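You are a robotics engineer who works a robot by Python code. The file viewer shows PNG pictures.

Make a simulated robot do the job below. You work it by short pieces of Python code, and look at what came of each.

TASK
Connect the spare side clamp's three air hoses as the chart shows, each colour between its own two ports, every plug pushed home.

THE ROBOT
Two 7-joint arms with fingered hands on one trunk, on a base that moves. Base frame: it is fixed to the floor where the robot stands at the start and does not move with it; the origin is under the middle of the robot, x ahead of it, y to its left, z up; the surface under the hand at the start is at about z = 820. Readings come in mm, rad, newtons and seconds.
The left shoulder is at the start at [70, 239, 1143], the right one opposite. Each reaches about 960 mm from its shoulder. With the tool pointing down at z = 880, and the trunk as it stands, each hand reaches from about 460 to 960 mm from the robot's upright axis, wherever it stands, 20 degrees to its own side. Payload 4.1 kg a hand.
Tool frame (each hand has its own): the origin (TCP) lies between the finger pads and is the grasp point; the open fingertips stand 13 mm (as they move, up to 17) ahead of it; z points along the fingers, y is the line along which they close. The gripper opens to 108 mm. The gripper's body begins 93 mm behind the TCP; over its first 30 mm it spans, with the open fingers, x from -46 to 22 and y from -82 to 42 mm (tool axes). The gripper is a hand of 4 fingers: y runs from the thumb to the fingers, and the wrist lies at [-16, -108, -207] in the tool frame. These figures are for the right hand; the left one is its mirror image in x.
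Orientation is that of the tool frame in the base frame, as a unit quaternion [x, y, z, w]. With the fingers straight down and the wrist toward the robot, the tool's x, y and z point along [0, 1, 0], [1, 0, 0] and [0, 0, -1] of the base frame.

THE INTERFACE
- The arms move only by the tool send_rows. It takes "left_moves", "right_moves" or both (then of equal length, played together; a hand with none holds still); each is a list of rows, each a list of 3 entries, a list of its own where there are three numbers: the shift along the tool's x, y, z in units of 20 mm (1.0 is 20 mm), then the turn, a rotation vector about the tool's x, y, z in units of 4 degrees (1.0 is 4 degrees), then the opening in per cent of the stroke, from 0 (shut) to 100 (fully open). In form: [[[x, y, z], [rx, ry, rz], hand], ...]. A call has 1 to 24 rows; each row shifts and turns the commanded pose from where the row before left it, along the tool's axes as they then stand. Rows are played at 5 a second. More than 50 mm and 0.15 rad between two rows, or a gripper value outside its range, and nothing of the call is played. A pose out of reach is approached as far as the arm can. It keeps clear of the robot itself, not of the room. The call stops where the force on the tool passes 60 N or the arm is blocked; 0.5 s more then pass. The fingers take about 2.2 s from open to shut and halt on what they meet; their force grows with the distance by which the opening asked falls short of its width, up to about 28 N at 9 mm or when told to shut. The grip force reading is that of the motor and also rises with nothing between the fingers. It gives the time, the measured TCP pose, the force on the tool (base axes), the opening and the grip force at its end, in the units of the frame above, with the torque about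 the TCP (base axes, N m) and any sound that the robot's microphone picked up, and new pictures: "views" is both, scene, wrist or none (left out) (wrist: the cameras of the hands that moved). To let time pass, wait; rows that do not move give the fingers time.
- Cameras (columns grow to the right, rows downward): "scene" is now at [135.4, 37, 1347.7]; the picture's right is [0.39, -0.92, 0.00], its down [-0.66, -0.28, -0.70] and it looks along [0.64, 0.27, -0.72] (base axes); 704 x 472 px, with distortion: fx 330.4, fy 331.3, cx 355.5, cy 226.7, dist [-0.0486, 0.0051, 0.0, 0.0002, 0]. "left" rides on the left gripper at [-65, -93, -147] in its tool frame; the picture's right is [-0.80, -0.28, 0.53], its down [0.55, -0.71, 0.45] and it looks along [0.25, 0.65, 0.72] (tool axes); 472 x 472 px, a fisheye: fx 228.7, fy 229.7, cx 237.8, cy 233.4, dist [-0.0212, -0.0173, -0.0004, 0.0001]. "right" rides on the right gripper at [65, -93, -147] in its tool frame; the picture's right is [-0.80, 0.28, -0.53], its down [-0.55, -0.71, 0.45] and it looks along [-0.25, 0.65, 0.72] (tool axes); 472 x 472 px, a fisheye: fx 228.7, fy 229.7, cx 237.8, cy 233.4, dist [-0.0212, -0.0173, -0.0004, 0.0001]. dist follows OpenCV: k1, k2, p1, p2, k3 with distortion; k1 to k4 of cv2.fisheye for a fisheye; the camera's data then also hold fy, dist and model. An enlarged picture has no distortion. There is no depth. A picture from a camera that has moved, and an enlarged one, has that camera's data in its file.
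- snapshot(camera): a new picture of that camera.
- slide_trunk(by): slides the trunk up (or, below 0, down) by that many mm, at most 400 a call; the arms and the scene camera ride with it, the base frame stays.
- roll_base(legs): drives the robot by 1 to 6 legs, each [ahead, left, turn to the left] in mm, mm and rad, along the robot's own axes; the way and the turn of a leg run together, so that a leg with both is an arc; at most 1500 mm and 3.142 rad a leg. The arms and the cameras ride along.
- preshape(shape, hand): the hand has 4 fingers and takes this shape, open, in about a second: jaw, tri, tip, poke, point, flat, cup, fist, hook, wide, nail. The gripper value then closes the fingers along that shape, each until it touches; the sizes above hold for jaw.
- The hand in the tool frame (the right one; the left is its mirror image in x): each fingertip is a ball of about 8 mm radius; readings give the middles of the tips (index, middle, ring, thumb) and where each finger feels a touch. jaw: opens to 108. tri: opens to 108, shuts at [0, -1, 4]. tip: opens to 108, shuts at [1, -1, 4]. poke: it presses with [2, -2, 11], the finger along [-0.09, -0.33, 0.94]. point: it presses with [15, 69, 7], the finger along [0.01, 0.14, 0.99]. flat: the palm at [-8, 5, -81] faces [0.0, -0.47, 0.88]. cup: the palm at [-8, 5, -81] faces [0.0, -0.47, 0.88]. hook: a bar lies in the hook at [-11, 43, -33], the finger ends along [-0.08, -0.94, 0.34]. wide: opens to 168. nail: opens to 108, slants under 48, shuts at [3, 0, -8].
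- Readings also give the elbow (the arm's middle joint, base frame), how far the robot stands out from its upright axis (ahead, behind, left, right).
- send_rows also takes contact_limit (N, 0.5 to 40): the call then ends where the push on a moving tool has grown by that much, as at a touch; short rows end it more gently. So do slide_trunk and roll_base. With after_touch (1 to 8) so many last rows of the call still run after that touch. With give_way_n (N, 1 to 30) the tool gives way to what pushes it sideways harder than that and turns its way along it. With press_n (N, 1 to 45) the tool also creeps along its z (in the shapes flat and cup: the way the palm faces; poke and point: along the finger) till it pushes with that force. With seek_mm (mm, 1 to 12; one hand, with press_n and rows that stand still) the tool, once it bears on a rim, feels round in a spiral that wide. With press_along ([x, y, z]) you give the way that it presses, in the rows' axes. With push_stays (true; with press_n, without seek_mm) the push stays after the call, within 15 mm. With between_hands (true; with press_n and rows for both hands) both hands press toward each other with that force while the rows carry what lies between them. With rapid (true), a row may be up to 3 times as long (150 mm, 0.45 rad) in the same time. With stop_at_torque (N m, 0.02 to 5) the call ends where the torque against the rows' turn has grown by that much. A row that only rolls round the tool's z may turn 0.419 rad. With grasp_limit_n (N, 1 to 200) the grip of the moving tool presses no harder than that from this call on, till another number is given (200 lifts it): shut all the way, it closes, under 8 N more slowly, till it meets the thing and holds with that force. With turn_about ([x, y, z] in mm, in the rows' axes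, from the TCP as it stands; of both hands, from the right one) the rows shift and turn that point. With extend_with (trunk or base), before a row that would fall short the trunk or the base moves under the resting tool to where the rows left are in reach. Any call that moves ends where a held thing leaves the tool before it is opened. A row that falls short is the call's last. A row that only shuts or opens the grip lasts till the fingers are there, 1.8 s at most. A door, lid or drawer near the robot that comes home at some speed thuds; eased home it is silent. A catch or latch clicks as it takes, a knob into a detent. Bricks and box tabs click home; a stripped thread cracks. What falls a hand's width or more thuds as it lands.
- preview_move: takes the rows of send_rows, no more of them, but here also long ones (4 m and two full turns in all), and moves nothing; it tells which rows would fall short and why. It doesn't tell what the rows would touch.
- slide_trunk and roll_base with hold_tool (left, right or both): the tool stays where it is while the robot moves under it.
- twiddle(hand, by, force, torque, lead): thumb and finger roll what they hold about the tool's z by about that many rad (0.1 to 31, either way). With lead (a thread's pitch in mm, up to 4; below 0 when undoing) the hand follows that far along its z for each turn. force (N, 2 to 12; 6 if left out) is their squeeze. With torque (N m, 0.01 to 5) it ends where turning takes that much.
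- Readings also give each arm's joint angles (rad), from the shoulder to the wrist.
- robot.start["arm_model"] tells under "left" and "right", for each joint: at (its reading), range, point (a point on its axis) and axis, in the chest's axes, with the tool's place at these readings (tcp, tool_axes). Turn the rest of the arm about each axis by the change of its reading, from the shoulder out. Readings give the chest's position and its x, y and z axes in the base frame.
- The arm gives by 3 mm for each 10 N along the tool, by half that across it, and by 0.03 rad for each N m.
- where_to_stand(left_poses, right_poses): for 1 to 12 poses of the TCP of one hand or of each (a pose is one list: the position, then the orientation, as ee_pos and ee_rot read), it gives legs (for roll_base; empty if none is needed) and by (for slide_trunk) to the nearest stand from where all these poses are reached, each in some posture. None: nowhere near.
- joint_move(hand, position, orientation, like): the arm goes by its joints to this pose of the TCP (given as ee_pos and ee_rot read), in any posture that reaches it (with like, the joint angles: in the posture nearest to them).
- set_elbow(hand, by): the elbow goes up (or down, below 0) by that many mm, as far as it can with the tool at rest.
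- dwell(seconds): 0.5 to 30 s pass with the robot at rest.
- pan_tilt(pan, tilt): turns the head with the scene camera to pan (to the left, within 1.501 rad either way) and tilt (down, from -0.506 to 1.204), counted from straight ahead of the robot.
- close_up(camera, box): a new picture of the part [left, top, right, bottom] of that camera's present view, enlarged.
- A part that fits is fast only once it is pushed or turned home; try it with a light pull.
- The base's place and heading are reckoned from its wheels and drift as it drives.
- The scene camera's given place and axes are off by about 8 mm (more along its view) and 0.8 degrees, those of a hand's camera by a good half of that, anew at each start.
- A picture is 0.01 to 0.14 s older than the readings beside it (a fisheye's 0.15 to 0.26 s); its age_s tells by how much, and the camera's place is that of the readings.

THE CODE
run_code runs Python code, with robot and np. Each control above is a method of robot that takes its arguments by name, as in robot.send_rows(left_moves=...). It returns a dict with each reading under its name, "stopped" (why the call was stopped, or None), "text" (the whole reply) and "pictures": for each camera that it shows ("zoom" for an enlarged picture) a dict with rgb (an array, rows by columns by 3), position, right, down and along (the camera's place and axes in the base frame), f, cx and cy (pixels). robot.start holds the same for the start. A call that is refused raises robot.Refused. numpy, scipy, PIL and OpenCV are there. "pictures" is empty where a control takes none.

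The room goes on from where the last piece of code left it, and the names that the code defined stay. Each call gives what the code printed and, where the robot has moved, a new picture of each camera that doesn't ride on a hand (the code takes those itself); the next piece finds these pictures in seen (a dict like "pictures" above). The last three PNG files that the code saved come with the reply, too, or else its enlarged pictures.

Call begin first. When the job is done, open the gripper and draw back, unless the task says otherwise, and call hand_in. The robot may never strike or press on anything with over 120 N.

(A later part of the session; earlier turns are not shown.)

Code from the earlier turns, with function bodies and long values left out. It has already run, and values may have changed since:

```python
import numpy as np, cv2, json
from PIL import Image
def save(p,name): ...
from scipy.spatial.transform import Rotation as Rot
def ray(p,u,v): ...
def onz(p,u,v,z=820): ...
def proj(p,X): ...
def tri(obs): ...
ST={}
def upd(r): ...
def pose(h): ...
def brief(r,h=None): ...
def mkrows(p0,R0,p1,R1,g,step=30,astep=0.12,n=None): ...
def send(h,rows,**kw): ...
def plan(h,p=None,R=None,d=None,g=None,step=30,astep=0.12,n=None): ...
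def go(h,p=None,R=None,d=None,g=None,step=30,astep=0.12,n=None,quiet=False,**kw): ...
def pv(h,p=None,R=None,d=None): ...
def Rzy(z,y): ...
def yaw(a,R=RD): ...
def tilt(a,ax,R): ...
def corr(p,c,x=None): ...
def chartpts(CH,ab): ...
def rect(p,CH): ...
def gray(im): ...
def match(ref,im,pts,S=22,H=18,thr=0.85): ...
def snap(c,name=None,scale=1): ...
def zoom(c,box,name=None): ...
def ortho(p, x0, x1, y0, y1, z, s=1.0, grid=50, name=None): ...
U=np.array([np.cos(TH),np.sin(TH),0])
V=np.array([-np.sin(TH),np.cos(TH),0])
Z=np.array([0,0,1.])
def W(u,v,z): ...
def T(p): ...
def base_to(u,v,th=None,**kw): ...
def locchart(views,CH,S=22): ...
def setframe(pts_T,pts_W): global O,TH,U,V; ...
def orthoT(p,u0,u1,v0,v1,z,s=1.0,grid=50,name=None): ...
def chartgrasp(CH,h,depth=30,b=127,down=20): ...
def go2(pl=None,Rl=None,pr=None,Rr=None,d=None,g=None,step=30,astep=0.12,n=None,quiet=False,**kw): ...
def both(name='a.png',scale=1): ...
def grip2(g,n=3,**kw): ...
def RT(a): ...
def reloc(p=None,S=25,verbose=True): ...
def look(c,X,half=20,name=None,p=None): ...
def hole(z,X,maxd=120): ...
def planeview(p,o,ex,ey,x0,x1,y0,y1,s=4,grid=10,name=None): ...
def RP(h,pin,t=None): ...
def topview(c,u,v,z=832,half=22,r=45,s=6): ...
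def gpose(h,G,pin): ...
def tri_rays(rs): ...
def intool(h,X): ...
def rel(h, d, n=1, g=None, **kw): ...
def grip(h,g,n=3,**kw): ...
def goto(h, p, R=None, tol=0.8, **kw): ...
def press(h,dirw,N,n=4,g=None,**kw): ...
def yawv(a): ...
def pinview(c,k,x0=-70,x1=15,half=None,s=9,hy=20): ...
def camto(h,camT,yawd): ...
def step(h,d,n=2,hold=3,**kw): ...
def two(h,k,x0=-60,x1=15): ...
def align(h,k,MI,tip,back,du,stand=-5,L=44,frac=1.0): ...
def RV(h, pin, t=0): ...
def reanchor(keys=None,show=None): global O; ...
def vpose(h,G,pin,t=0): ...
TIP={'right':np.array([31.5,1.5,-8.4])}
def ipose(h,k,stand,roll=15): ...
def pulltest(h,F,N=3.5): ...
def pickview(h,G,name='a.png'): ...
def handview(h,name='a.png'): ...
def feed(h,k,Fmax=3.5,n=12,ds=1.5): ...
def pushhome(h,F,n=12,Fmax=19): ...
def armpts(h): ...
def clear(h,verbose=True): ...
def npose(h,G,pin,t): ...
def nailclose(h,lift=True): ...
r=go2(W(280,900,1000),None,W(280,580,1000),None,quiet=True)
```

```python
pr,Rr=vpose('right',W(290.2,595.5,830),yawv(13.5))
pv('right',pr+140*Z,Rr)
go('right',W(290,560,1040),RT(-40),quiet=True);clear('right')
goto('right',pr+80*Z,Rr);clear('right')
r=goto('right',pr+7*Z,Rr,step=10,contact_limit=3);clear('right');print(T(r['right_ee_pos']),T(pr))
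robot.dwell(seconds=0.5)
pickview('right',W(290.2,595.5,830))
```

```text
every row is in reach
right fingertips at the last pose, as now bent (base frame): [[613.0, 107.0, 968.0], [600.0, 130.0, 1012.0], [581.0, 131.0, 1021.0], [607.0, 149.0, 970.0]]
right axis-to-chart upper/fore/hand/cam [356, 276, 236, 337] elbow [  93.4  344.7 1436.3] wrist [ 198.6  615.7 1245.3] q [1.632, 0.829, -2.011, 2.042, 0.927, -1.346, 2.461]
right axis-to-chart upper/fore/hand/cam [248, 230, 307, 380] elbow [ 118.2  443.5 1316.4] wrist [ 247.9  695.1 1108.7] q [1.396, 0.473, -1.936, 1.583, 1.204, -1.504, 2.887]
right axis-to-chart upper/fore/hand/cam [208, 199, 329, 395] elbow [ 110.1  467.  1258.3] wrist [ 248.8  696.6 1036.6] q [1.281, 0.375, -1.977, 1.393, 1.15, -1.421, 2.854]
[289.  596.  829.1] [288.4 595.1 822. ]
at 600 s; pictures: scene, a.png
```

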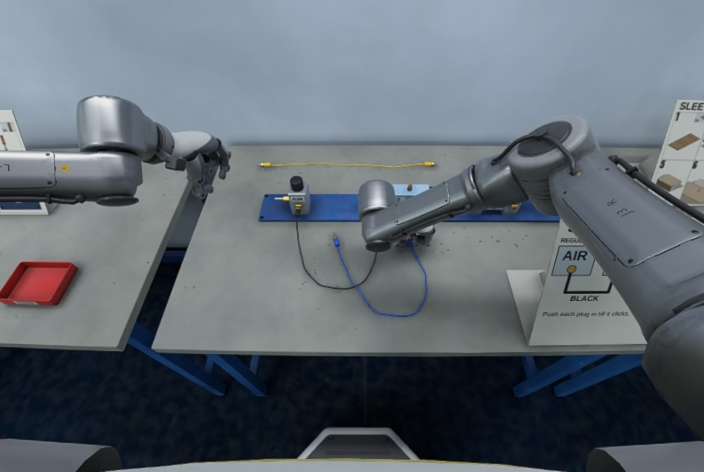

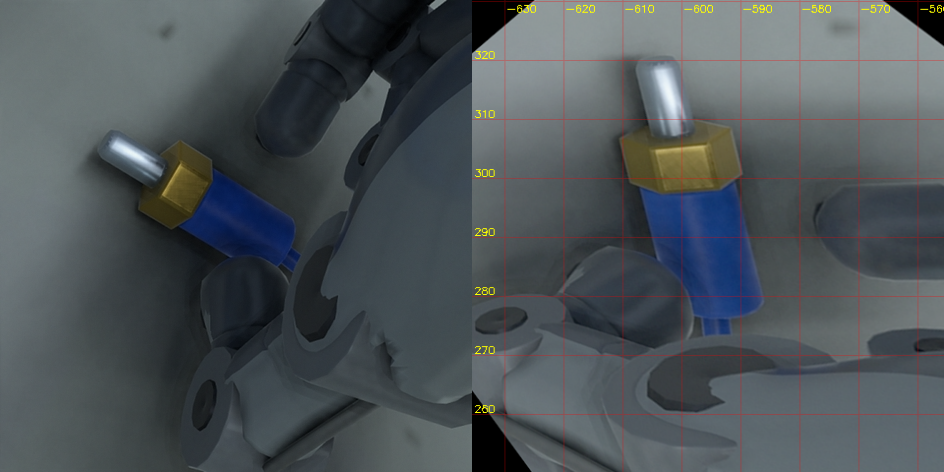

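```python
rel('right',1.0*V+0.3*U-3*Z,2)
r=nailclose('right')
r=rel('right',35*Z,5);robot.dwell(seconds=0.5);handview('right','b.png')
TIP['right']=np.array([31.5,1.2,-8.4])
p,R=ipose('right','PUSH',-14)
pv('right',p,R)
for v in (540,480,420):
    r=go('right',W(300,v,870),R,step=10,astep=0.05,quiet=True,contact_limit=4);c=clear('right')
    if r['stopped'] or c[1]<100: break
print(ST['right_grasp_force'],ST['right_touch'])
```

```text
[289.  596.5 820.8] [-1.3, 0.0, 2.6] 25.8 0.0 [[4.2, 18.1, 0.9], None, None, None] None
   [287.9 597.8 820.9] [-0.4, -0.2, 1.7] 10.6 5.7 [[3.1, 8.1, -4.7], None, None, [2.7, -6.4, -8.4]] None
   [287.9 597.8 820.9] [-0.8, -0.1, 1.0] 9.0 27.6 [[3.3, 8.1, -7.8], None, None, [1.5, -4.7, -8.7]] None
  lifted [289.3 596.6 827.7] 9.1 27.6 [[3.1, 7.8, -8.7], None, None, [2.5, -4.9, -8.7]] None
every row is in reach
right fingertips at the last pose, as now bent (base frame): [[627.0, -74.0, 866.0], [616.0, -72.0, 924.0], [598.0, -71.0, 931.0], [629.0, -52.0, 874.0]]
right axis-to-chart upper/fore/hand/cam [216, 161, 254, 311] elbow [  95.1  371.7 1291.9] wrist [ 285.2  589.8 1098.8] q [1.269, 0.649, -1.812, 1.531, 1.258, -1.302, 2.854]
right axis-to-chart upper/fore/hand/cam [228, 133, 205, 269] elbow [  83.7  331.3 1300.8] wrist [ 282.3  531.6 1097.5] q [1.25, 0.754, -1.834, 1.56, 1.232, -1.251, 2.796]
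right axis-to-chart upper/fore/hand/cam [241, 107, 162, 236] elbow [  64.9  301.2 1307.3] wrist [ 283.9  471.3 1097.2] q [1.234, 0.85, -1.854, 1.557, 1.222, -1.196, 2.714]
27.6 [[3.4, 6.9, -8.1], None, None, [1.9, -5.4, -7.7]]
at 620 s; pictures: scene, b.png
```

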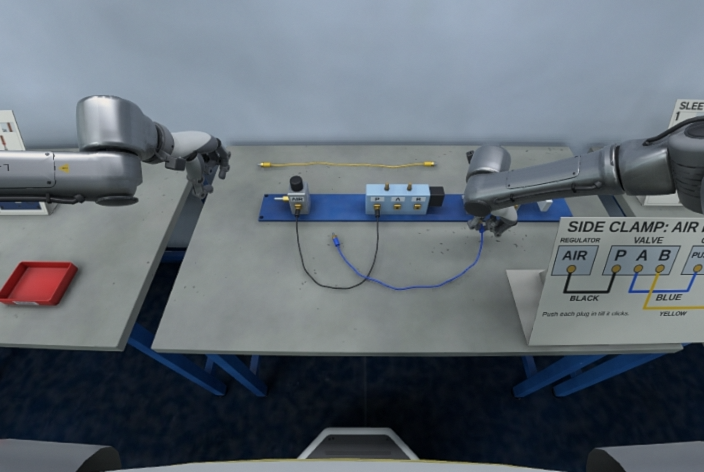

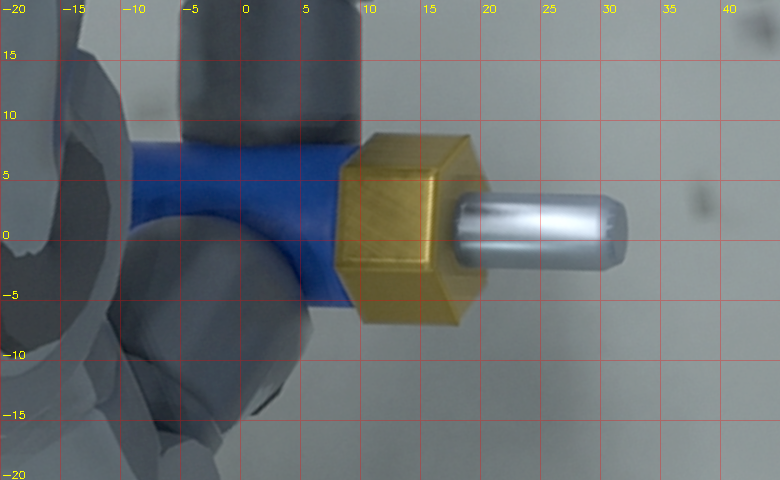

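```python
TIP['right']=np.array([31.5,0.8,-8.4])
p,R=ipose('right','PUSH',-14)
r=goto('right',p,R,step=8,contact_limit=3);clear('right')
RvL=Rot.from_rotvec(np.radians(-20)*np.cross(Z,yawv(-60)))*RT(-60)
go('left',W(280,720,1020),RvL,quiet=True);go('left',W(295,675,925),RvL,quiet=True,contact_limit=3);robot.dwell(seconds=0.7)
MI=two('right','PUSH')
```

```text
right axis-to-chart upper/fore/hand/cam [227, 111, 182, 261] elbow [  73.6  320.3 1295.9] wrist [ 315.4  460.9 1090.2] q [1.22, 0.792, -1.834, 1.398, 1.262, -1.18, 2.602]
view left cam [ 168.8  762.5 1032.1] e(v,z) [-0.414  0.91 ]
view right cam [ 397.9  463.5 1025.6] e(v,z) [-0.939  0.344]
[330.4 410.  861.2] 27.7 8.6 [[2.9, 7.1, -8.0], None, None, [2.0, -6.5, -7.4]]
at 632 s; pictures: scene, a.png
```

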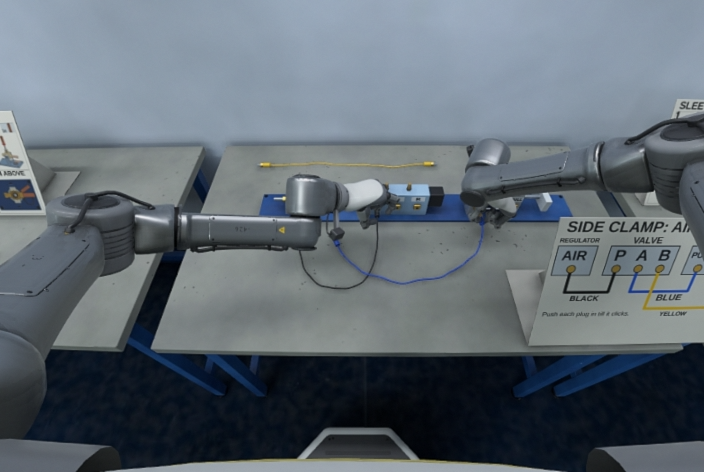

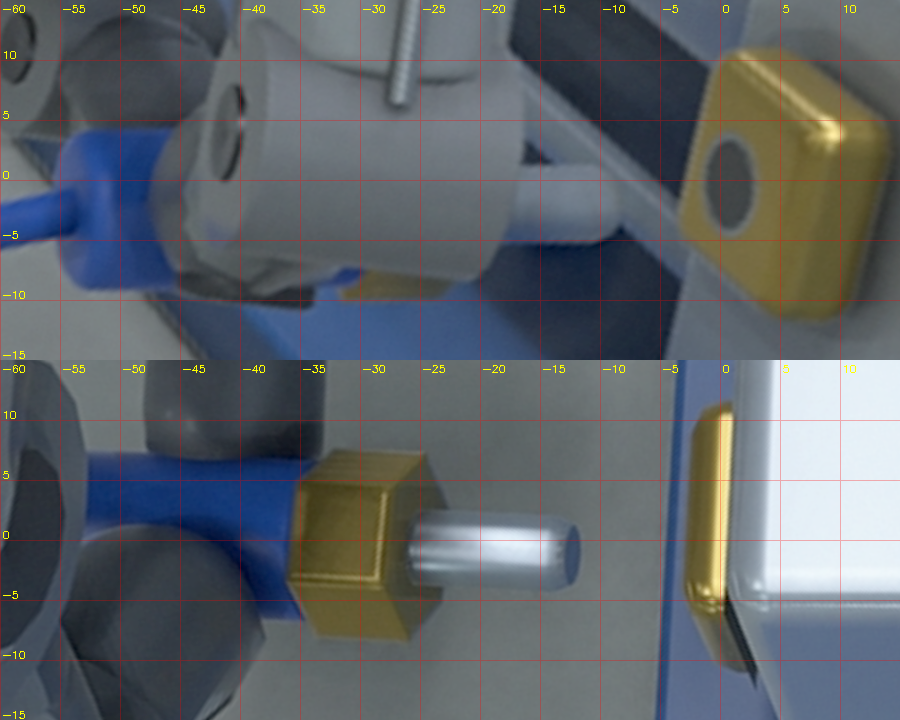

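```python
r=align('right','PUSH',MI,(-1.7,-0.8),(-2.1,0.9),-11.5,stand=-11.5)
MI=two('right','PUSH')
```

```text
tip dv,dz [ 0.2 -1.8] yaw,pitch [3.1 2. ]
tip in tool [33.   1.5 -7.8] axis in tool [ 0.998 -0.059 -0.024]
view left cam [ 169.1  762.9 1032.2] e(v,z) [-0.414  0.91 ]
view right cam [ 406.6  462.7 1026.5] e(v,z) [-0.941  0.338]
[329.  411.6 864.9] 27.8 8.2 [[4.1, 6.9, -8.4], None, None, [2.0, -4.3, -7.9]]
at 634 s; pictures: scene, a.png
```

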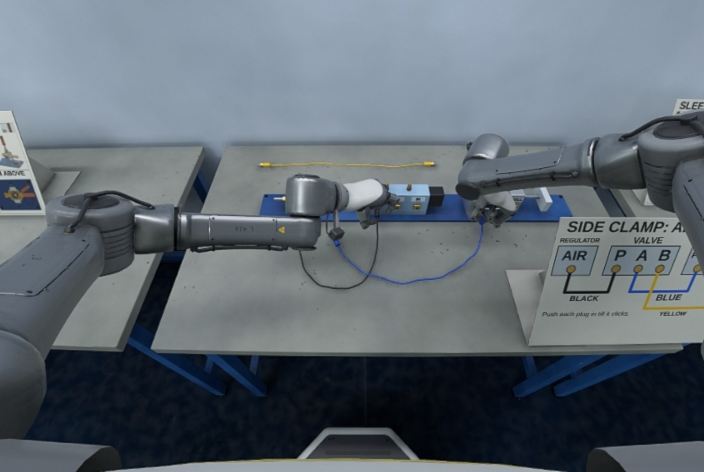

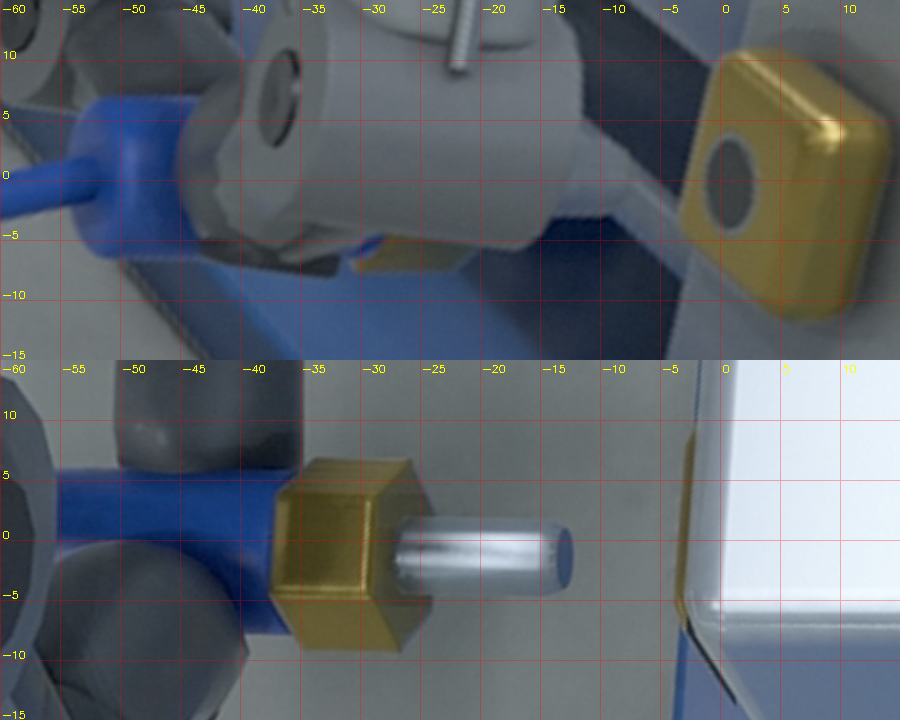

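```python
def pushhome(h,F,n=12,Fmax=19):
    snapped=False;extra=0
    for i in range(n):
        r,F=step(h,1.5*U+V*np.clip(F[1]*0.1,-0.3,0.3))
        if snapped: extra+=1
        if 'heard' in r['text']: snapped=True
        if r['stopped'] or r[h+'_opening']<4 or extra>=2 or np.linalg.norm(F)>(14 if snapped else Fmax): break
    print('snapped',snapped);return r,F,snapped
step('right',7*U-0.3*Z,4)
r,F=feed('right','PUSH',3.2)
MI=two('right','PUSH');clear('right');
```

```text
[336.8 411.6 865.6] F [-0.   0.3 -0.5] open 8.5 g 27.4 [[3.7, 7.0, -7.7], None, None, [1.2, -4.6, -7.9]] None []
[337.1 412.1 865.2] F [-0.   0.1  0.1] open 8.4 g 27.8 [[3.5, 7.7, -8.5], None, None, [1.8, -4.8, -7.5]] None []
[339.5 412.1 865.3] F [ 0.1 -0.  -0.1] open 8.5 g 27.5 [[3.8, 6.3, -8.1], None, None, [2.1, -4.4, -9.4]] None []
[340.5 412.1 866.2] F [-0.7  0.1 -0.1] open 8.4 g 27.7 [[2.2, 6.6, -7.8], None, None, [2.1, -5.0, -7.6]] None []
[340.6 412.3 865.7] F [-3.4 -0.5  0.3] open 8.4 g 27.6 [[3.4, 7.3, -7.2], None, None, [1.9, -5.0, -9.2]] None []
view left cam [ 168.8  762.8 1032.3] e(v,z) [-0.415  0.91 ]
view right cam [ 416.9  463.1 1025.9] e(v,z) [-0.94   0.341]
[340.6 412.3 865.7] 27.6 8.4 [[3.4, 7.3, -7.2], None, None, [1.9, -5.0, -9.2]]
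right axis-to-chart upper/fore/hand/cam [219, 120, 200, 277] elbow [  82.3  331.5 1290.5] wrist [ 336.3  464.2 1093.9] q [1.234, 0.744, -1.824, 1.3, 1.354, -1.216, 2.555]
at 642 s; pictures: scene, a.png
```

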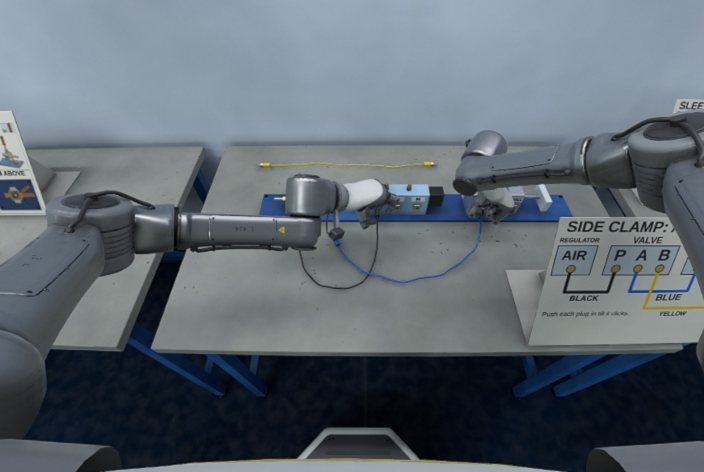

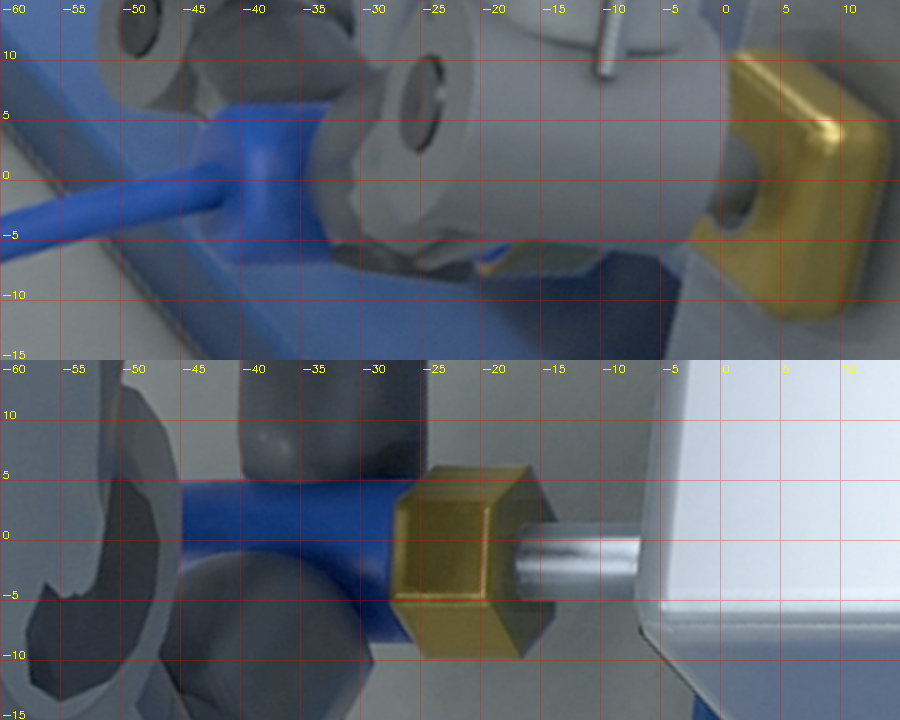

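```python
step('right',-1.5*U)
step('right',-0.8*V-1.4*Z)
r,F=feed('right','PUSH',3.2)
MI=two('right','PUSH')
```

```text
[341.7 410.3 864.5] F [-2.3  0.   0.5] open 8.9 g 27.4 [[3.4, 7.0, -7.8], None, None, [1.6, -5.7, -7.9]] None []
[341.3 411.1 863.7] F [-0.3  0.2 -0.1] open 8.9 g 27.9 [[3.4, 6.3, -8.0], None, None, [1.5, -4.7, -8.1]] None []
[342.7 411.  862.9] F [-0.4 -1.1  0.2] open 8.9 g 28.2 [[4.1, 7.7, -7.1], None, None, [2.5, -5.0, -8.0]] None []
[344.7 411.3 865.5] F [-1.4 -0.   0.1] open 8.7 g 28.1 [[2.6, 6.9, -7.9], None, None, [2.1, -4.6, -8.2]] None []
[343.5 411.8 863.8] F [-3.2  0.8  0.5] open 8.6 g 28.2 [[2.5, 7.5, -8.1], None, None, [1.5, -6.6, -8.1]] None []
view left cam [ 168.8  763.  1032.3] e(v,z) [-0.414  0.91 ]
view right cam [ 421.5  462.1 1025.1] e(v,z) [-0.941  0.338]
[343.5 411.8 863.8] 28.2 8.6 [[2.5, 7.5, -8.1], None, None, [1.5, -6.6, -8.1]]
at 650 s; pictures: scene, a.png
```

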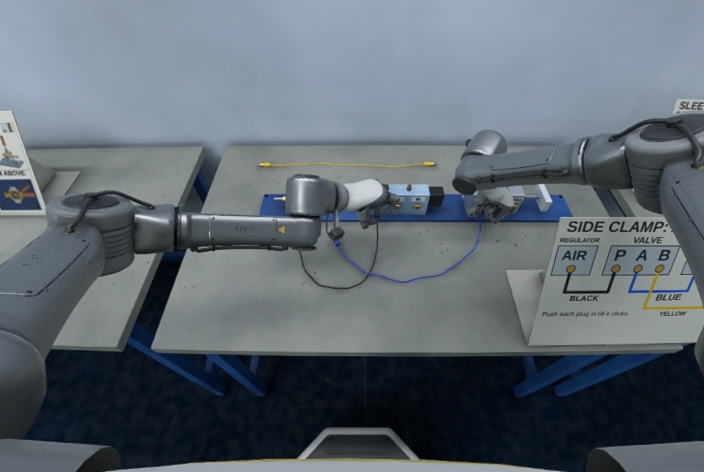

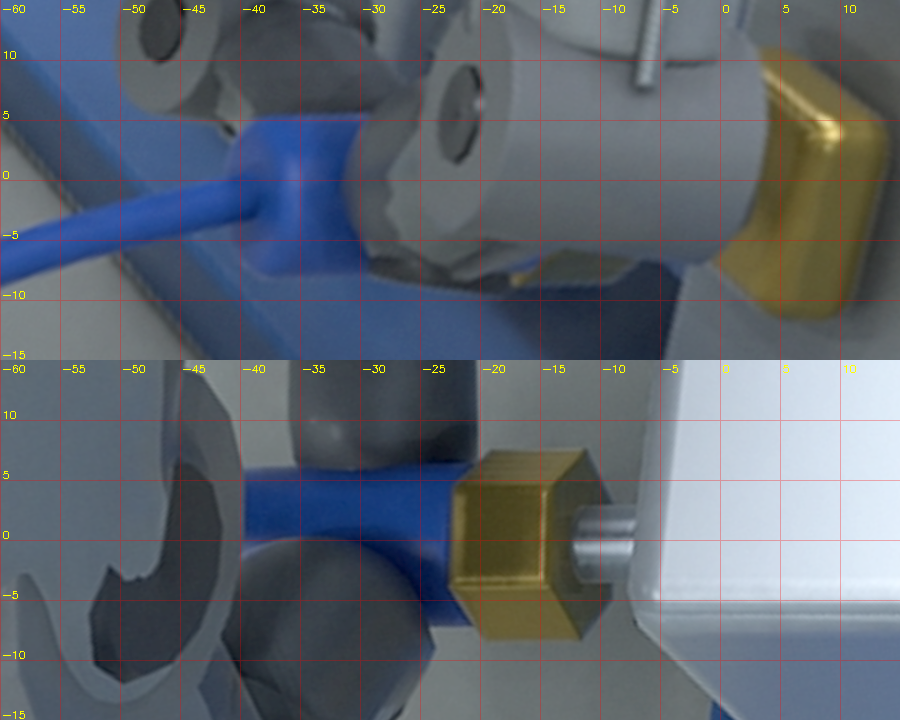

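```python
def finish(h,k,F):
    o='left' if h=='right' else 'right'
    r,F,ok=pushhome(h,F)
    if ok and r[h+'_opening']>4:
        r,F=pulltest(h,F)
        grip(h,22,3)
        go(h,d=-8*U+45*Z,step=6,contact_limit=3,quiet=True);robot.dwell(seconds=0.5)
    i2,_=pinview(o,k,-60,15,s=12,hy=15);Image.fromarray(i2).save('a.png')
finish('right','PUSH',F)
```

```text
[345.5 411.4 862.6] F [-4.5  0.9  0.8] open 8.7 g 27.6 [[2.1, 7.4, -7.8], None, None, [1.1, -5.7, -8.0]] None []
[347.7 410.2 862.6] F [-3.2  1.2  0.4] open 8.6 g 28.2 [[3.3, 7.2, -7.9], None, None, [2.0, -6.7, -8.0]] None []
[347.9 410.1 862.4] F [-4.4  1.3  1. ] open 8.6 g 27.8 [[1.9, 7.4, -8.7], None, None, [2.5, -5.4, -7.9]] None []
[348.  410.5 862.8] F [-6.9  1.9  1. ] open 8.6 g 28.3 [[2.1, 6.7, -8.2], None, None, [1.9, -5.5, -8.1]] None []
[350.  410.8 863.4] F [-8.4  1.   1.3] open 8.6 g 28.2 [[3.2, 6.9, -7.8], None, None, [1.8, -5.9, -8.7]] None []
[350.5 410.5 862.7] F [-11.6   0.8   1.3] open 8.6 g 27.9 [[3.0, 6.4, -8.0], None, None, [1.8, -6.2, -8.3]] None []
[350.9 410.8 862.8] F [-12.5   0.4   1.9] open 8.7 g 28.2 [[2.9, 6.7, -8.2], None, None, [2.3, -5.8, -7.9]] None []
[353.3 411.4 863.1] F [-10.3   0.6   1.2] open 8.7 g 28.0 [[2.5, 7.3, -7.8], None, None, [1.6, -5.9, -7.5]] None ['heard: snap']
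[353.8 411.6 863.3] F [-10.6   0.1   2.2] open 8.8 g 27.6 [[3.3, 7.2, -8.5], None, None, [2.4, -5.7, -7.9]] None []
[354.4 411.2 863.3] F [-12.3   0.8   3.3] open 8.8 g 27.8 [[3.4, 7.1, -8.0], None, None, [1.1, -5.8, -8.6]] None []
snapped True
[353.8 411.3 863.6] F [-2.7  0.3  1.1] open 8.8 g 27.7 [[2.8, 7.2, -7.8], None, None, [2.0, -5.7, -7.9]] None []
[353.4 411.4 863.6] F [ 0.9 -0.7  0.9] open 8.5 g 27.7 [[2.0, 6.9, -7.6], None, None, [2.1, -5.7, -7.6]] None []
[354.7 411.7 864.3] F [ 4.5 -1.3  0.7] open 8.5 g 27.8 [[3.4, 6.5, -7.8], None, None, [2.0, -4.5, -8.0]] None []
[355.1 411.4 864.3] F [0.6 0.1 1.1] open 8.4 g 28.5 [[3.2, 6.7, -8.0], None, None, [2.0, -5.5, -7.8]] None []
right t 672.5 pos [652.0, -62.1, 863.9] y [-0.176 -0.95  -0.257] z [ 0.005  0.26  -0.965] F [-0.5, 0.4, 0.1] M [0.0, 0.0, -0.01] open 24.3 g 0.1 stop None
  > left_mean force: [-0.19, 0.01, -0.07]
  > right_mean force: [0.1, 0.1, 0.74]
  > right joints allow a turn about the tool's z of: [0.524, -2.793]
view left cam [ 169.1  762.8 1032.2] e(v,z) [-0.414  0.91 ]
at 675 s; pictures: scene, a.png
```

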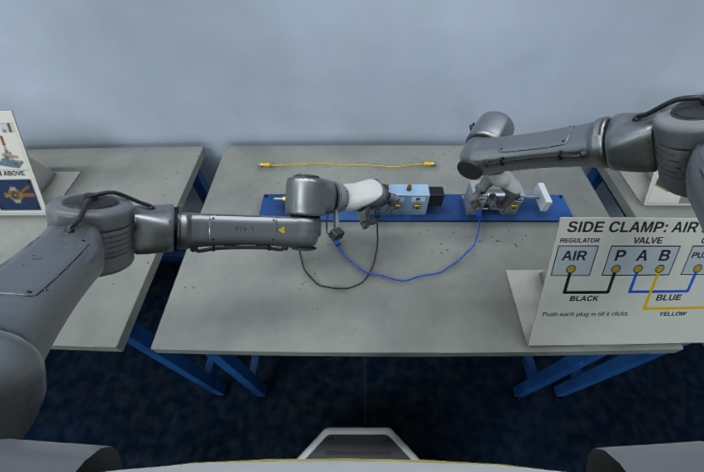

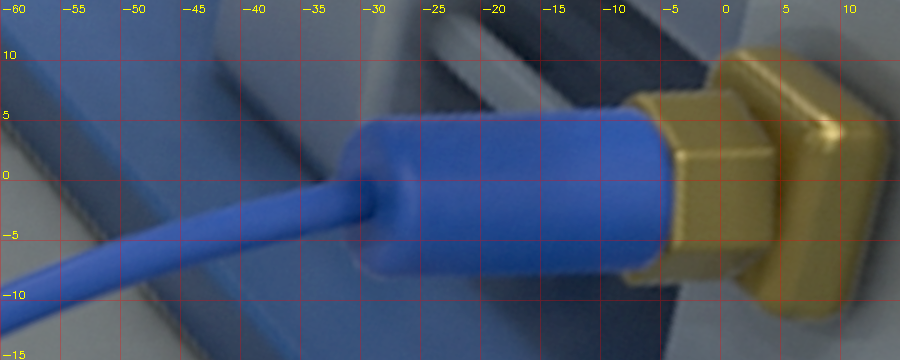

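```python
go('left',W(280,720,1030),quiet=True);go('left',W(280,1020,1080),RT(-25),quiet=True)
go('right',W(320,430,1030),RT(-75),quiet=True);clear('right')
r=upd(robot.roll_base(legs=[[10,190,0]]));print(r['stopped'],T(r['robot x, y, heading'][:2]+[0]))
go('right',W(320,480,1120),RT(-30),quiet=True);clear('right')
reanchor()
Image.fromarray(topview('scene',292,790,830,r=60,s=6)).save('a.png')
```

```text
right axis-to-chart upper/fore/hand/cam [333, 232, 174, 278] elbow [  78.1  305.1 1409.3] wrist [ 278.4  528.5 1236.6] q [1.494, 0.913, -1.888, 1.796, 1.164, -1.497, 2.62]
None [-336.1  923.7    0. ]
right axis-to-chart upper/fore/hand/cam [440, 290, 195, 302] elbow [ -58.5  361.7 1467.7] wrist [ 216.   515.8 1327.2] q [1.531, 1.449, -1.934, 1.979, 0.827, -0.955, 1.751]
A [-0.3 -1.9  0. ]
B [-0.3 -2.1  0. ]
PULL [-0.4 -2.2  0. ]
frame [ 247.5 -427.6    0. ] -7.2 res [0.1 0.  0.2]
at 685 s; pictures: scene, a.png
```

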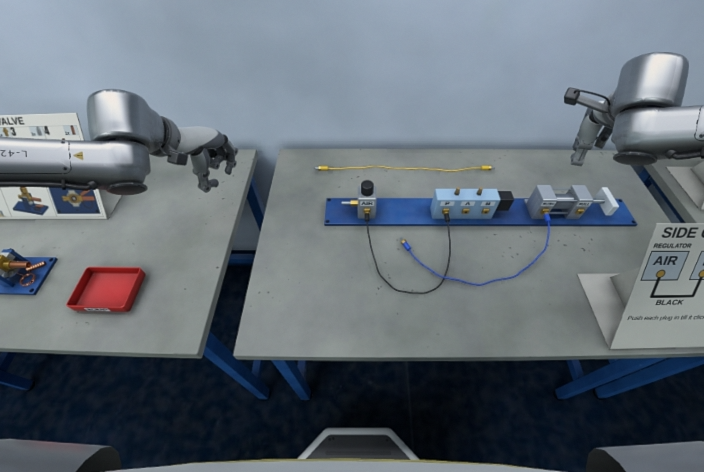

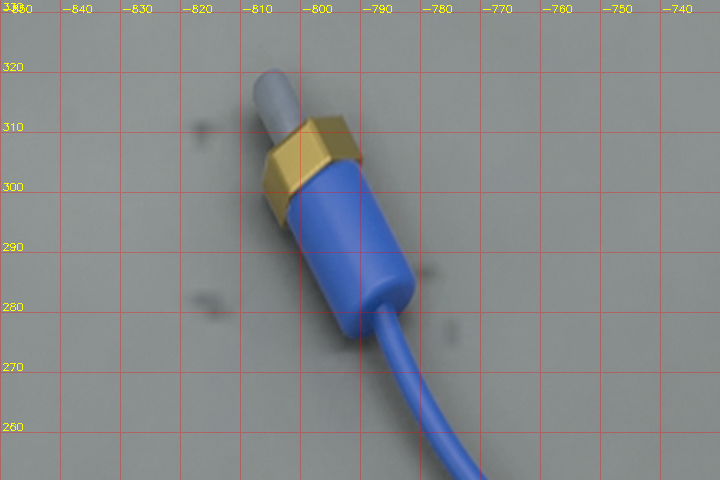

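```python
def approach(h,G,yawd,via=None):
    p,R=vpose(h,G,yawv(yawd))
    if via is not None: go(h,via[0],via[1],quiet=True)
    goto(h,p+110*Z,R,g=24);clear(h)
    r=goto(h,p+7*Z,R,step=10,contact_limit=3);clear(h);print(T(r[h+'_ee_pos']),T(p))
    robot.dwell(seconds=0.5);pickview(h,G)
approach('right',W(291.6,791.7,830),25.8,(W(300,700,1060),RT(-50)))
```

```text
right axis-to-chart upper/fore/hand/cam [334, 334, 470, 563] elbow [ 123.3  602.1 1315. ] wrist [ 229.   883.4 1140.2] q [1.367, 0.553, -1.845, 1.737, 1.044, -1.583, 2.751]
right axis-to-chart upper/fore/hand/cam [313, 313, 490, 572] elbow [ 111.1  628.3 1240.4] wrist [ 227.4  882.1 1035.5] q [1.216, 0.431, -1.913, 1.497, 0.932, -1.464, 2.738]
[288.9 790.9 828.9] [290.  790.9 822. ]
at 695 s; pictures: scene, a.png
```

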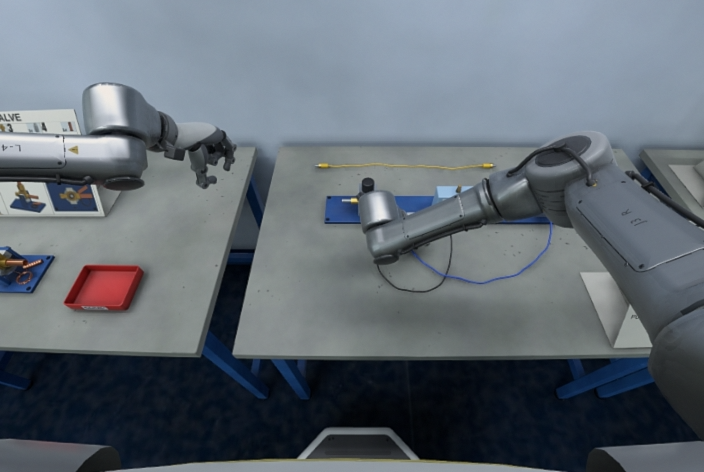

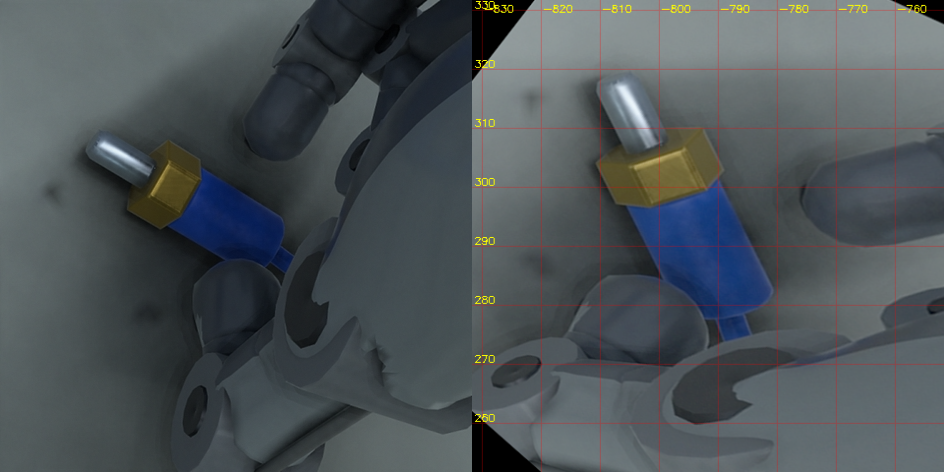

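```python
rel('right',1.2*V+0.3*U-3*Z,2)
r=nailclose('right')
r=rel('right',75*Z,8);robot.dwell(seconds=0.5);handview('right','b.png')
TIP['right']=np.array([32.5,1.0,-8.2])
p,R=ipose('right','A',-14)
r=go('right',p-30*U+40*Z,R,step=10,astep=0.05,quiet=True,contact_limit=4);clear('right')
r=go('right',p-12*U,R,step=8,quiet=True,contact_limit=3)
r=goto('right',p,R,step=6,contact_limit=3);clear('right')
go('left',W(280,940,1020),RvL,quiet=True);go('left',W(295,895,925),RvL,quiet=True,contact_limit=3);robot.dwell(seconds=0.7)
MI=two('right','A')
```

```text
[291.7 791.6 821.3] [1.3, -1.2, 1.3] 26.7 0.1 [[5.1, 18.2, 1.5], None, None, None] None
   [291.6 791.9 821.6] [0.6, -0.3, 3.6] 26.3 0.1 [[5.6, 18.0, 1.1], None, None, None] None
   [291.  792.4 820.1] [0.3, -1.3, 2.6] 11.4 6.1 [[4.2, 7.8, -4.7], None, None, [1.3, -6.4, -8.2]] None
   [290.9 792.5 819.9] [-0.5, -0.2, 1.3] 9.8 28.0 [[2.9, 8.6, -8.6], None, None, [1.8, -5.5, -9.4]] None
  lifted [289.7 793.2 827.5] 9.4 27.6 [[3.4, 7.5, -8.2], None, None, [1.2, -5.4, -10.0]] None
right axis-to-chart upper/fore/hand/cam [270, 247, 328, 379] elbow [  67.   475.2 1311.7] wrist [ 282.2  680.5 1130.5] q [1.208, 0.892, -1.721, 1.674, 1.176, -1.335, 2.747]
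right axis-to-chart upper/fore/hand/cam [254, 239, 346, 398] elbow [  81.   505.1 1279.8] wrist [ 312.9  678.8 1091.3] q [1.171, 0.784, -1.73, 1.454, 1.201, -1.267, 2.648]
view left cam [ 167.   980.5 1030.6] e(v,z) [-0.414  0.91 ]
view right cam [ 397.1  682.4 1028.5] e(v,z) [-0.944  0.33 ]
[328.8 628.5 862.8] 28.2 9.7 [[2.8, 6.8, -7.9], None, None, [2.6, -4.8, -8.5]]
at 726 s; pictures: scene, b.png, a.png
```

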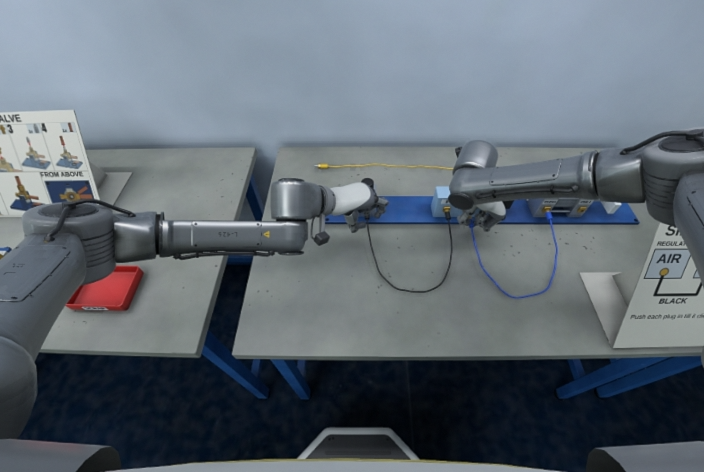

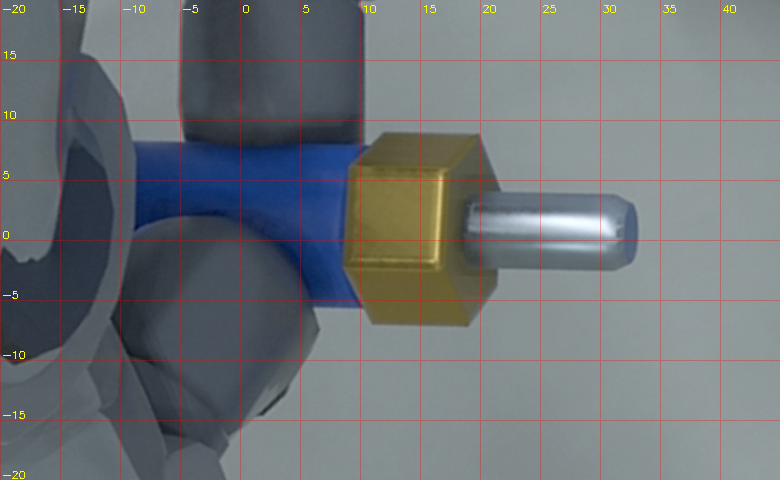

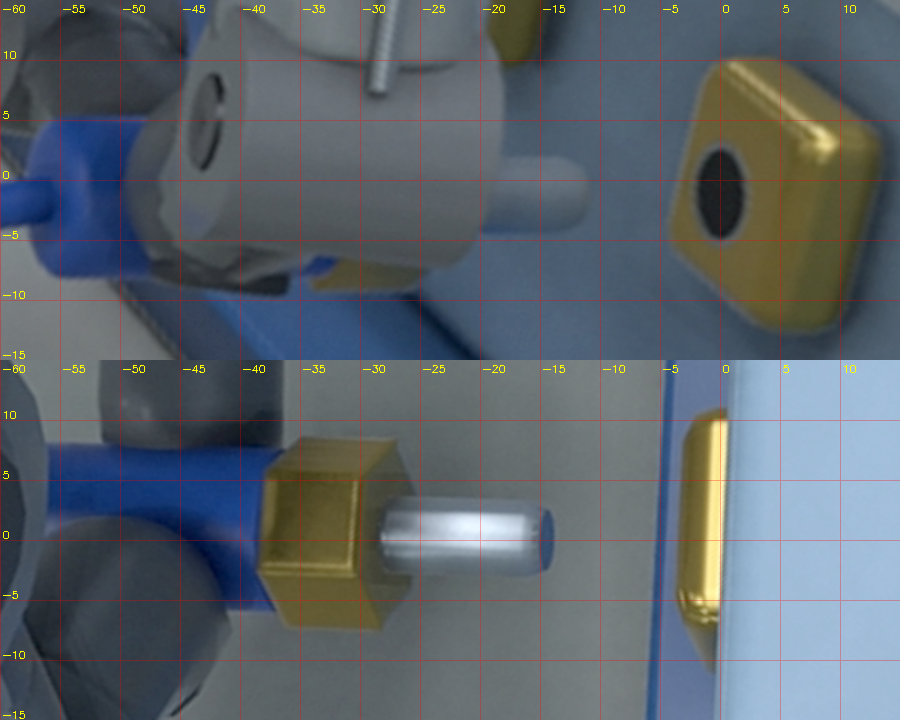

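```python
step('right',9.5*U+0.7*V+0.4*Z,4)
i0,_=pinview('left','A',-60,15,s=12,hy=15)
r,F=feed('right','A',3.2)
MI=two('right','A');Image.fromarray(i0).save('b.png')
```

```text
[336.6 631.4 863.6] F [-0.2  0.1 -0.2] open 8.8 g 27.5 [[2.9, 8.2, -7.6], None, None, [1.7, -4.7, -8.6]] None []
view left cam [ 167.   980.4 1030.6] e(v,z) [-0.414  0.91 ]
[339.4 629.3 862.5] F [ 0.1  0.1 -0.1] open 8.9 g 28.0 [[2.8, 7.6, -8.6], None, None, [2.4, -5.0, -9.4]] None []
[340.9 631.1 863.8] F [-0.2 -0.3 -0.1] open 8.7 g 27.7 [[3.1, 8.0, -7.9], None, None, [2.3, -5.1, -8.8]] None []
[341.8 631.  864.6] F [-0.7  0.  -0.4] open 8.7 g 27.9 [[3.4, 8.3, -7.9], None, None, [1.9, -5.0, -9.1]] None []
[343.6 630.4 863.9] F [-2.2  0.2  0. ] open 8.8 g 27.7 [[3.0, 6.7, -8.2], None, None, [2.1, -4.7, -8.4]] None []
[344.1 629.9 862.3] F [-3.7  0.6  0.2] open 8.7 g 27.9 [[2.0, 7.8, -8.3], None, None, [1.9, -4.8, -9.5]] None []
view left cam [ 166.8  980.5 1030.7] e(v,z) [-0.414  0.91 ]
view right cam [ 413.1  683.7 1028.3] e(v,z) [-0.941  0.337]
[344.1 629.9 862.3] 27.9 8.7 [[2.0, 7.8, -8.3], None, None, [1.9, -4.8, -9.5]]
at 736 s; pictures: scene, a.png, b.png
```

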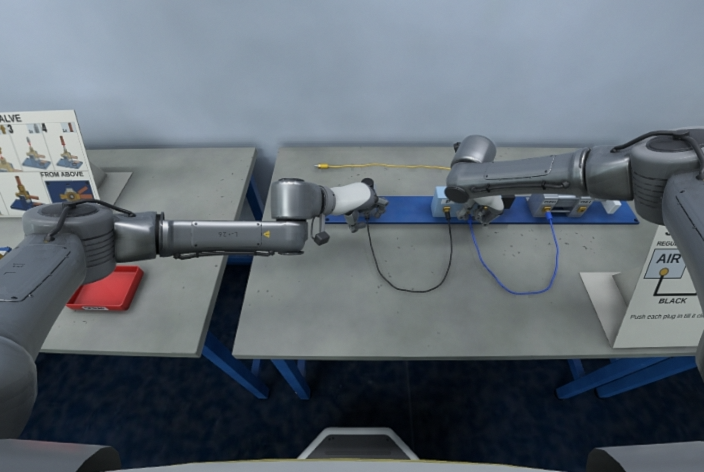

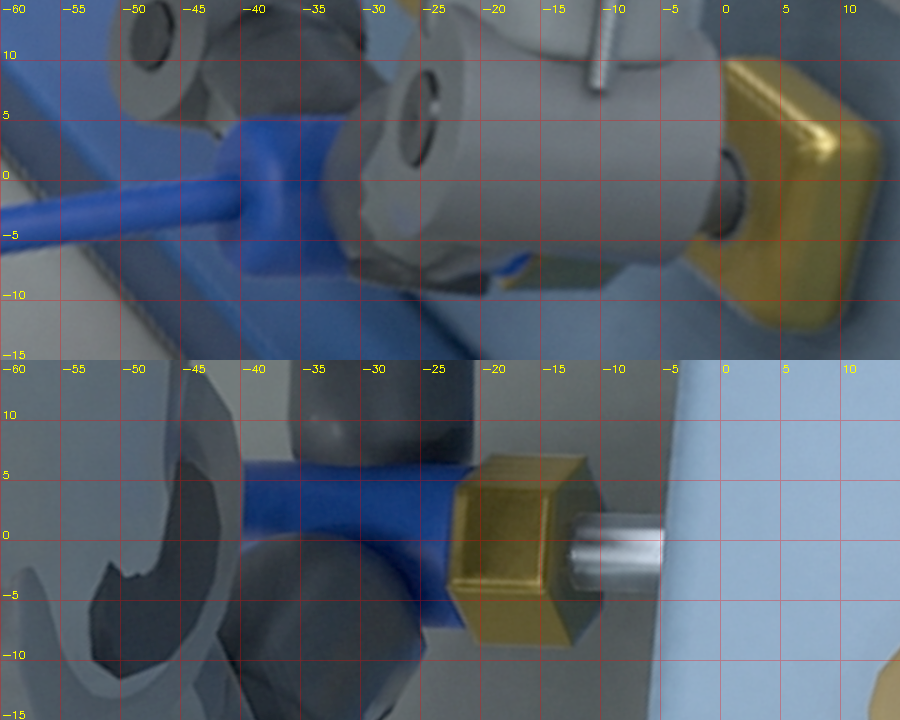

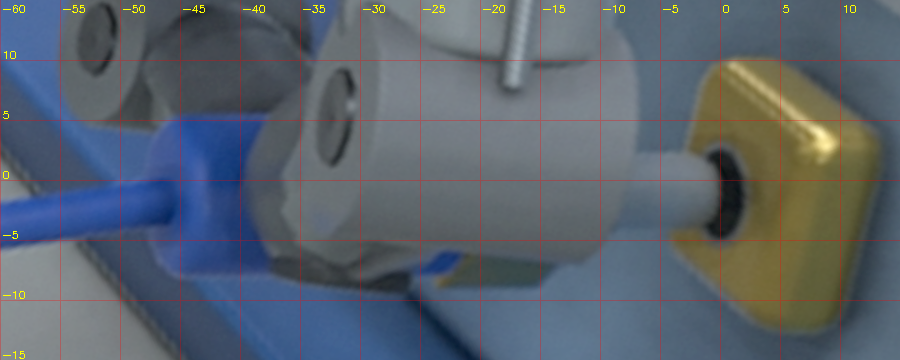

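```python
finish('right','A',F)
```

```text
[346.4 630.1 863.7] F [-3.3  0.2  0.2] open 9.2 g 27.7 [[2.8, 7.1, -8.5], None, None, [2.1, -5.2, -9.4]] None []
[347.2 630.4 863.2] F [-4.2  0.1  0.2] open 9.2 g 27.6 [[2.8, 7.6, -7.6], None, None, [1.1, -5.0, -9.6]] None []
[347.7 630.4 862.7] F [-6.2  0.5  0.5] open 9.2 g 27.9 [[2.7, 6.4, -7.8], None, None, [2.0, -5.0, -8.8]] None []
[349.8 629.3 863.1] F [-9.1  0.7  1.3] open 9.3 g 28.0 [[3.2, 8.1, -7.4], None, None, [1.8, -4.6, -9.2]] None []
[350. 629. 863.] F [-9.9  1.3  1.5] open 9.2 g 28.0 [[3.4, 7.5, -8.3], None, None, [1.7, -5.7, -8.6]] None []
[349.9 630.8 862.3] F [-10.9   0.5   1. ] open 9.7 g 28.0 [[3.6, 6.4, -7.9], None, None, [2.0, -5.7, -9.0]] None []
[351.  630.4 863.2] F [-13.8   0.5   1. ] open 9.2 g 27.8 [[2.9, 7.2, -7.9], None, None, [1.7, -5.8, -8.9]] None []
[351.4 630.5 862.8] F [-15.2   0.7   2.1] open 9.7 g 28.1 [[3.4, 7.4, -7.0], None, None, [2.0, -6.6, -9.3]] None []
[354.  631.8 862.9] F [-12.3   1.    2.2] open 9.5 g 27.8 [[2.3, 7.4, -7.9], None, None, [2.2, -5.9, -9.1]] None ['heard: snap']
[354.6 631.1 862.9] F [-13.    0.5   2.1] open 9.8 g 27.9 [[2.8, 6.4, -7.7], None, None, [2.1, -5.5, -9.3]] None []
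[354.8 631.2 863.3] F [-15.4   0.5   1.7] open 9.8 g 28.2 [[3.1, 7.3, -7.8], None, None, [2.2, -5.6, -8.3]] None []
snapped True
[354.1 631.1 863.3] F [-4.3  0.4  1.4] open 9.5 g 28.1 [[2.6, 6.8, -8.4], None, None, [1.6, -5.4, -8.6]] None []
[354.6 630.3 864.1] F [-2.   0.1  0.5] open 9.5 g 28.1 [[4.0, 7.5, -8.2], None, None, [1.6, -4.4, -7.6]] None []
[354.3 630.1 864.2] F [1.5 0.5 0.5] open 9.3 g 28.1 [[3.0, 7.2, -8.0], None, None, [1.9, -6.2, -8.2]] None []
[353.9 631.8 864. ] F [4.6 0.6 0.3] open 9.7 g 28.2 [[3.0, 7.7, -8.0], None, None, [1.8, -5.7, -8.2]] None []
[354.2 631.6 864.1] F [0.5 0.9 0.6] open 9.3 g 28.1 [[3.1, 7.2, -7.7], None, None, [2.2, -5.9, -7.7]] None []
right t 762.0 pos [678.1, 154.4, 863.8] y [-0.123 -0.956 -0.266] z [ 0.027  0.264 -0.964] F [0.4, -1.2, -0.1] M [-0.03, -0.04, 0.03] open 24.8 g 0.1 stop None
  > left_mean force: [-0.18, 0.08, -0.25]
  > right_mean force: [0.16, 0.39, 0.55]
  > right joints allow a turn about the tool's z of: [0.698, -2.793]
view left cam [ 167.   980.4 1030.6] e(v,z) [-0.414  0.91 ]
at 765 s; pictures: scene, a.png
```

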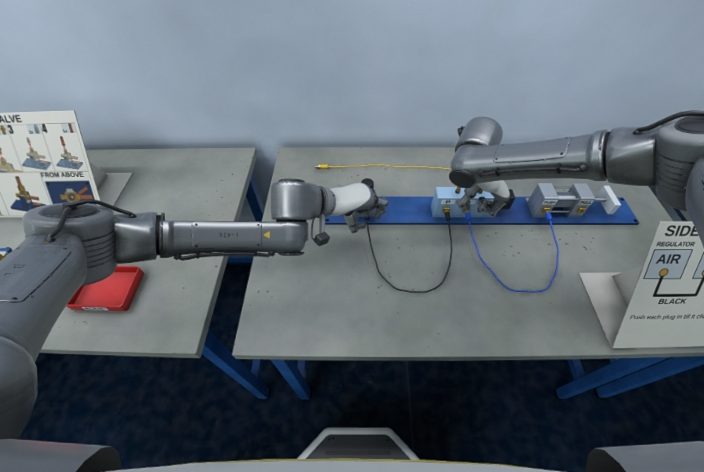

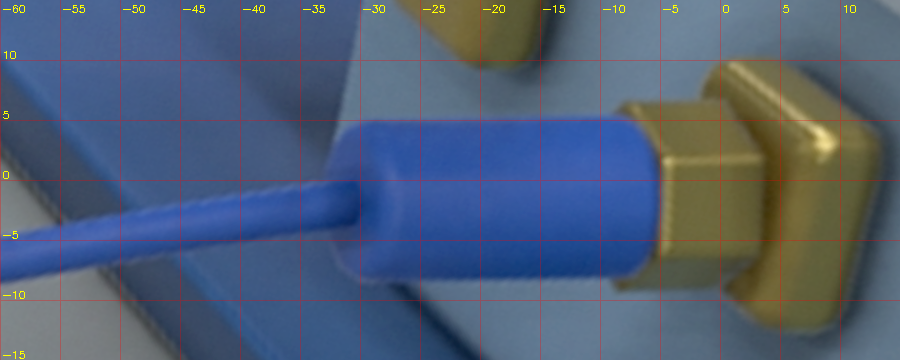

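```python
s=seen['scene'];s=corr(s,'scene')
print([T(onz(s,*q,0)) for q in((307,399),(283,399),(560,398),(590,399))])
go('left',W(280,920,1030),quiet=True);go('right',W(320,630,1030),RT(-75),quiet=True)
go2(W(300,1180,1200),RT(0),W(300,660,1200),RT(0),quiet=True);clear('right');clear('left')
r=upd(robot.roll_base(legs=[[0,-170,0],[130,0,0]]));print(r['stopped'],T(r['robot x, y, heading'][:2]+[0]),r['robot x, y, heading'][2])
p=snap('scene');print(T(p['position']))
reanchor()
Image.fromarray(np.hstack([topview('scene',597,1030,830,r=60,s=6),topview('scene',597,500,830,r=60,s=6)])).save('a.png')
```

```text
[array([  58.1, 1142.4,    0. ]), array([  56.5, 1245.8,    0. ]), array([57.9, 50.8,  0. ]), array([ 51. , -80.6,   0. ])]
right axis-to-chart upper/fore/hand/cam [450, 402, 346, 449] elbow [ -30.6  389.5 1492.3] wrist [ 188.7  643.8 1406.1] q [1.627, 1.363, -1.747, 2.213, 0.937, -0.993, 1.464]
left axis-to-chart upper/fore/hand/cam [951, 896, 839, 800] elbow [ -23.8 1470.  1433.4] wrist [ 191.7 1197.4 1406. ] q [1.337, 1.309, -1.361, 2.192, 0.946, -1.161, 1.353]
None [-209.6  755.5    0. ] -0.125
[ -79.4  748.2 1565.5]
B [-1.9  1.5  0. ]
PULL [-2.5  1.4  0. ]
frame [ 244.7 -424.9    0. ] -7.32 res [0. 0.]
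at 774 s; pictures: scene, a.png
```

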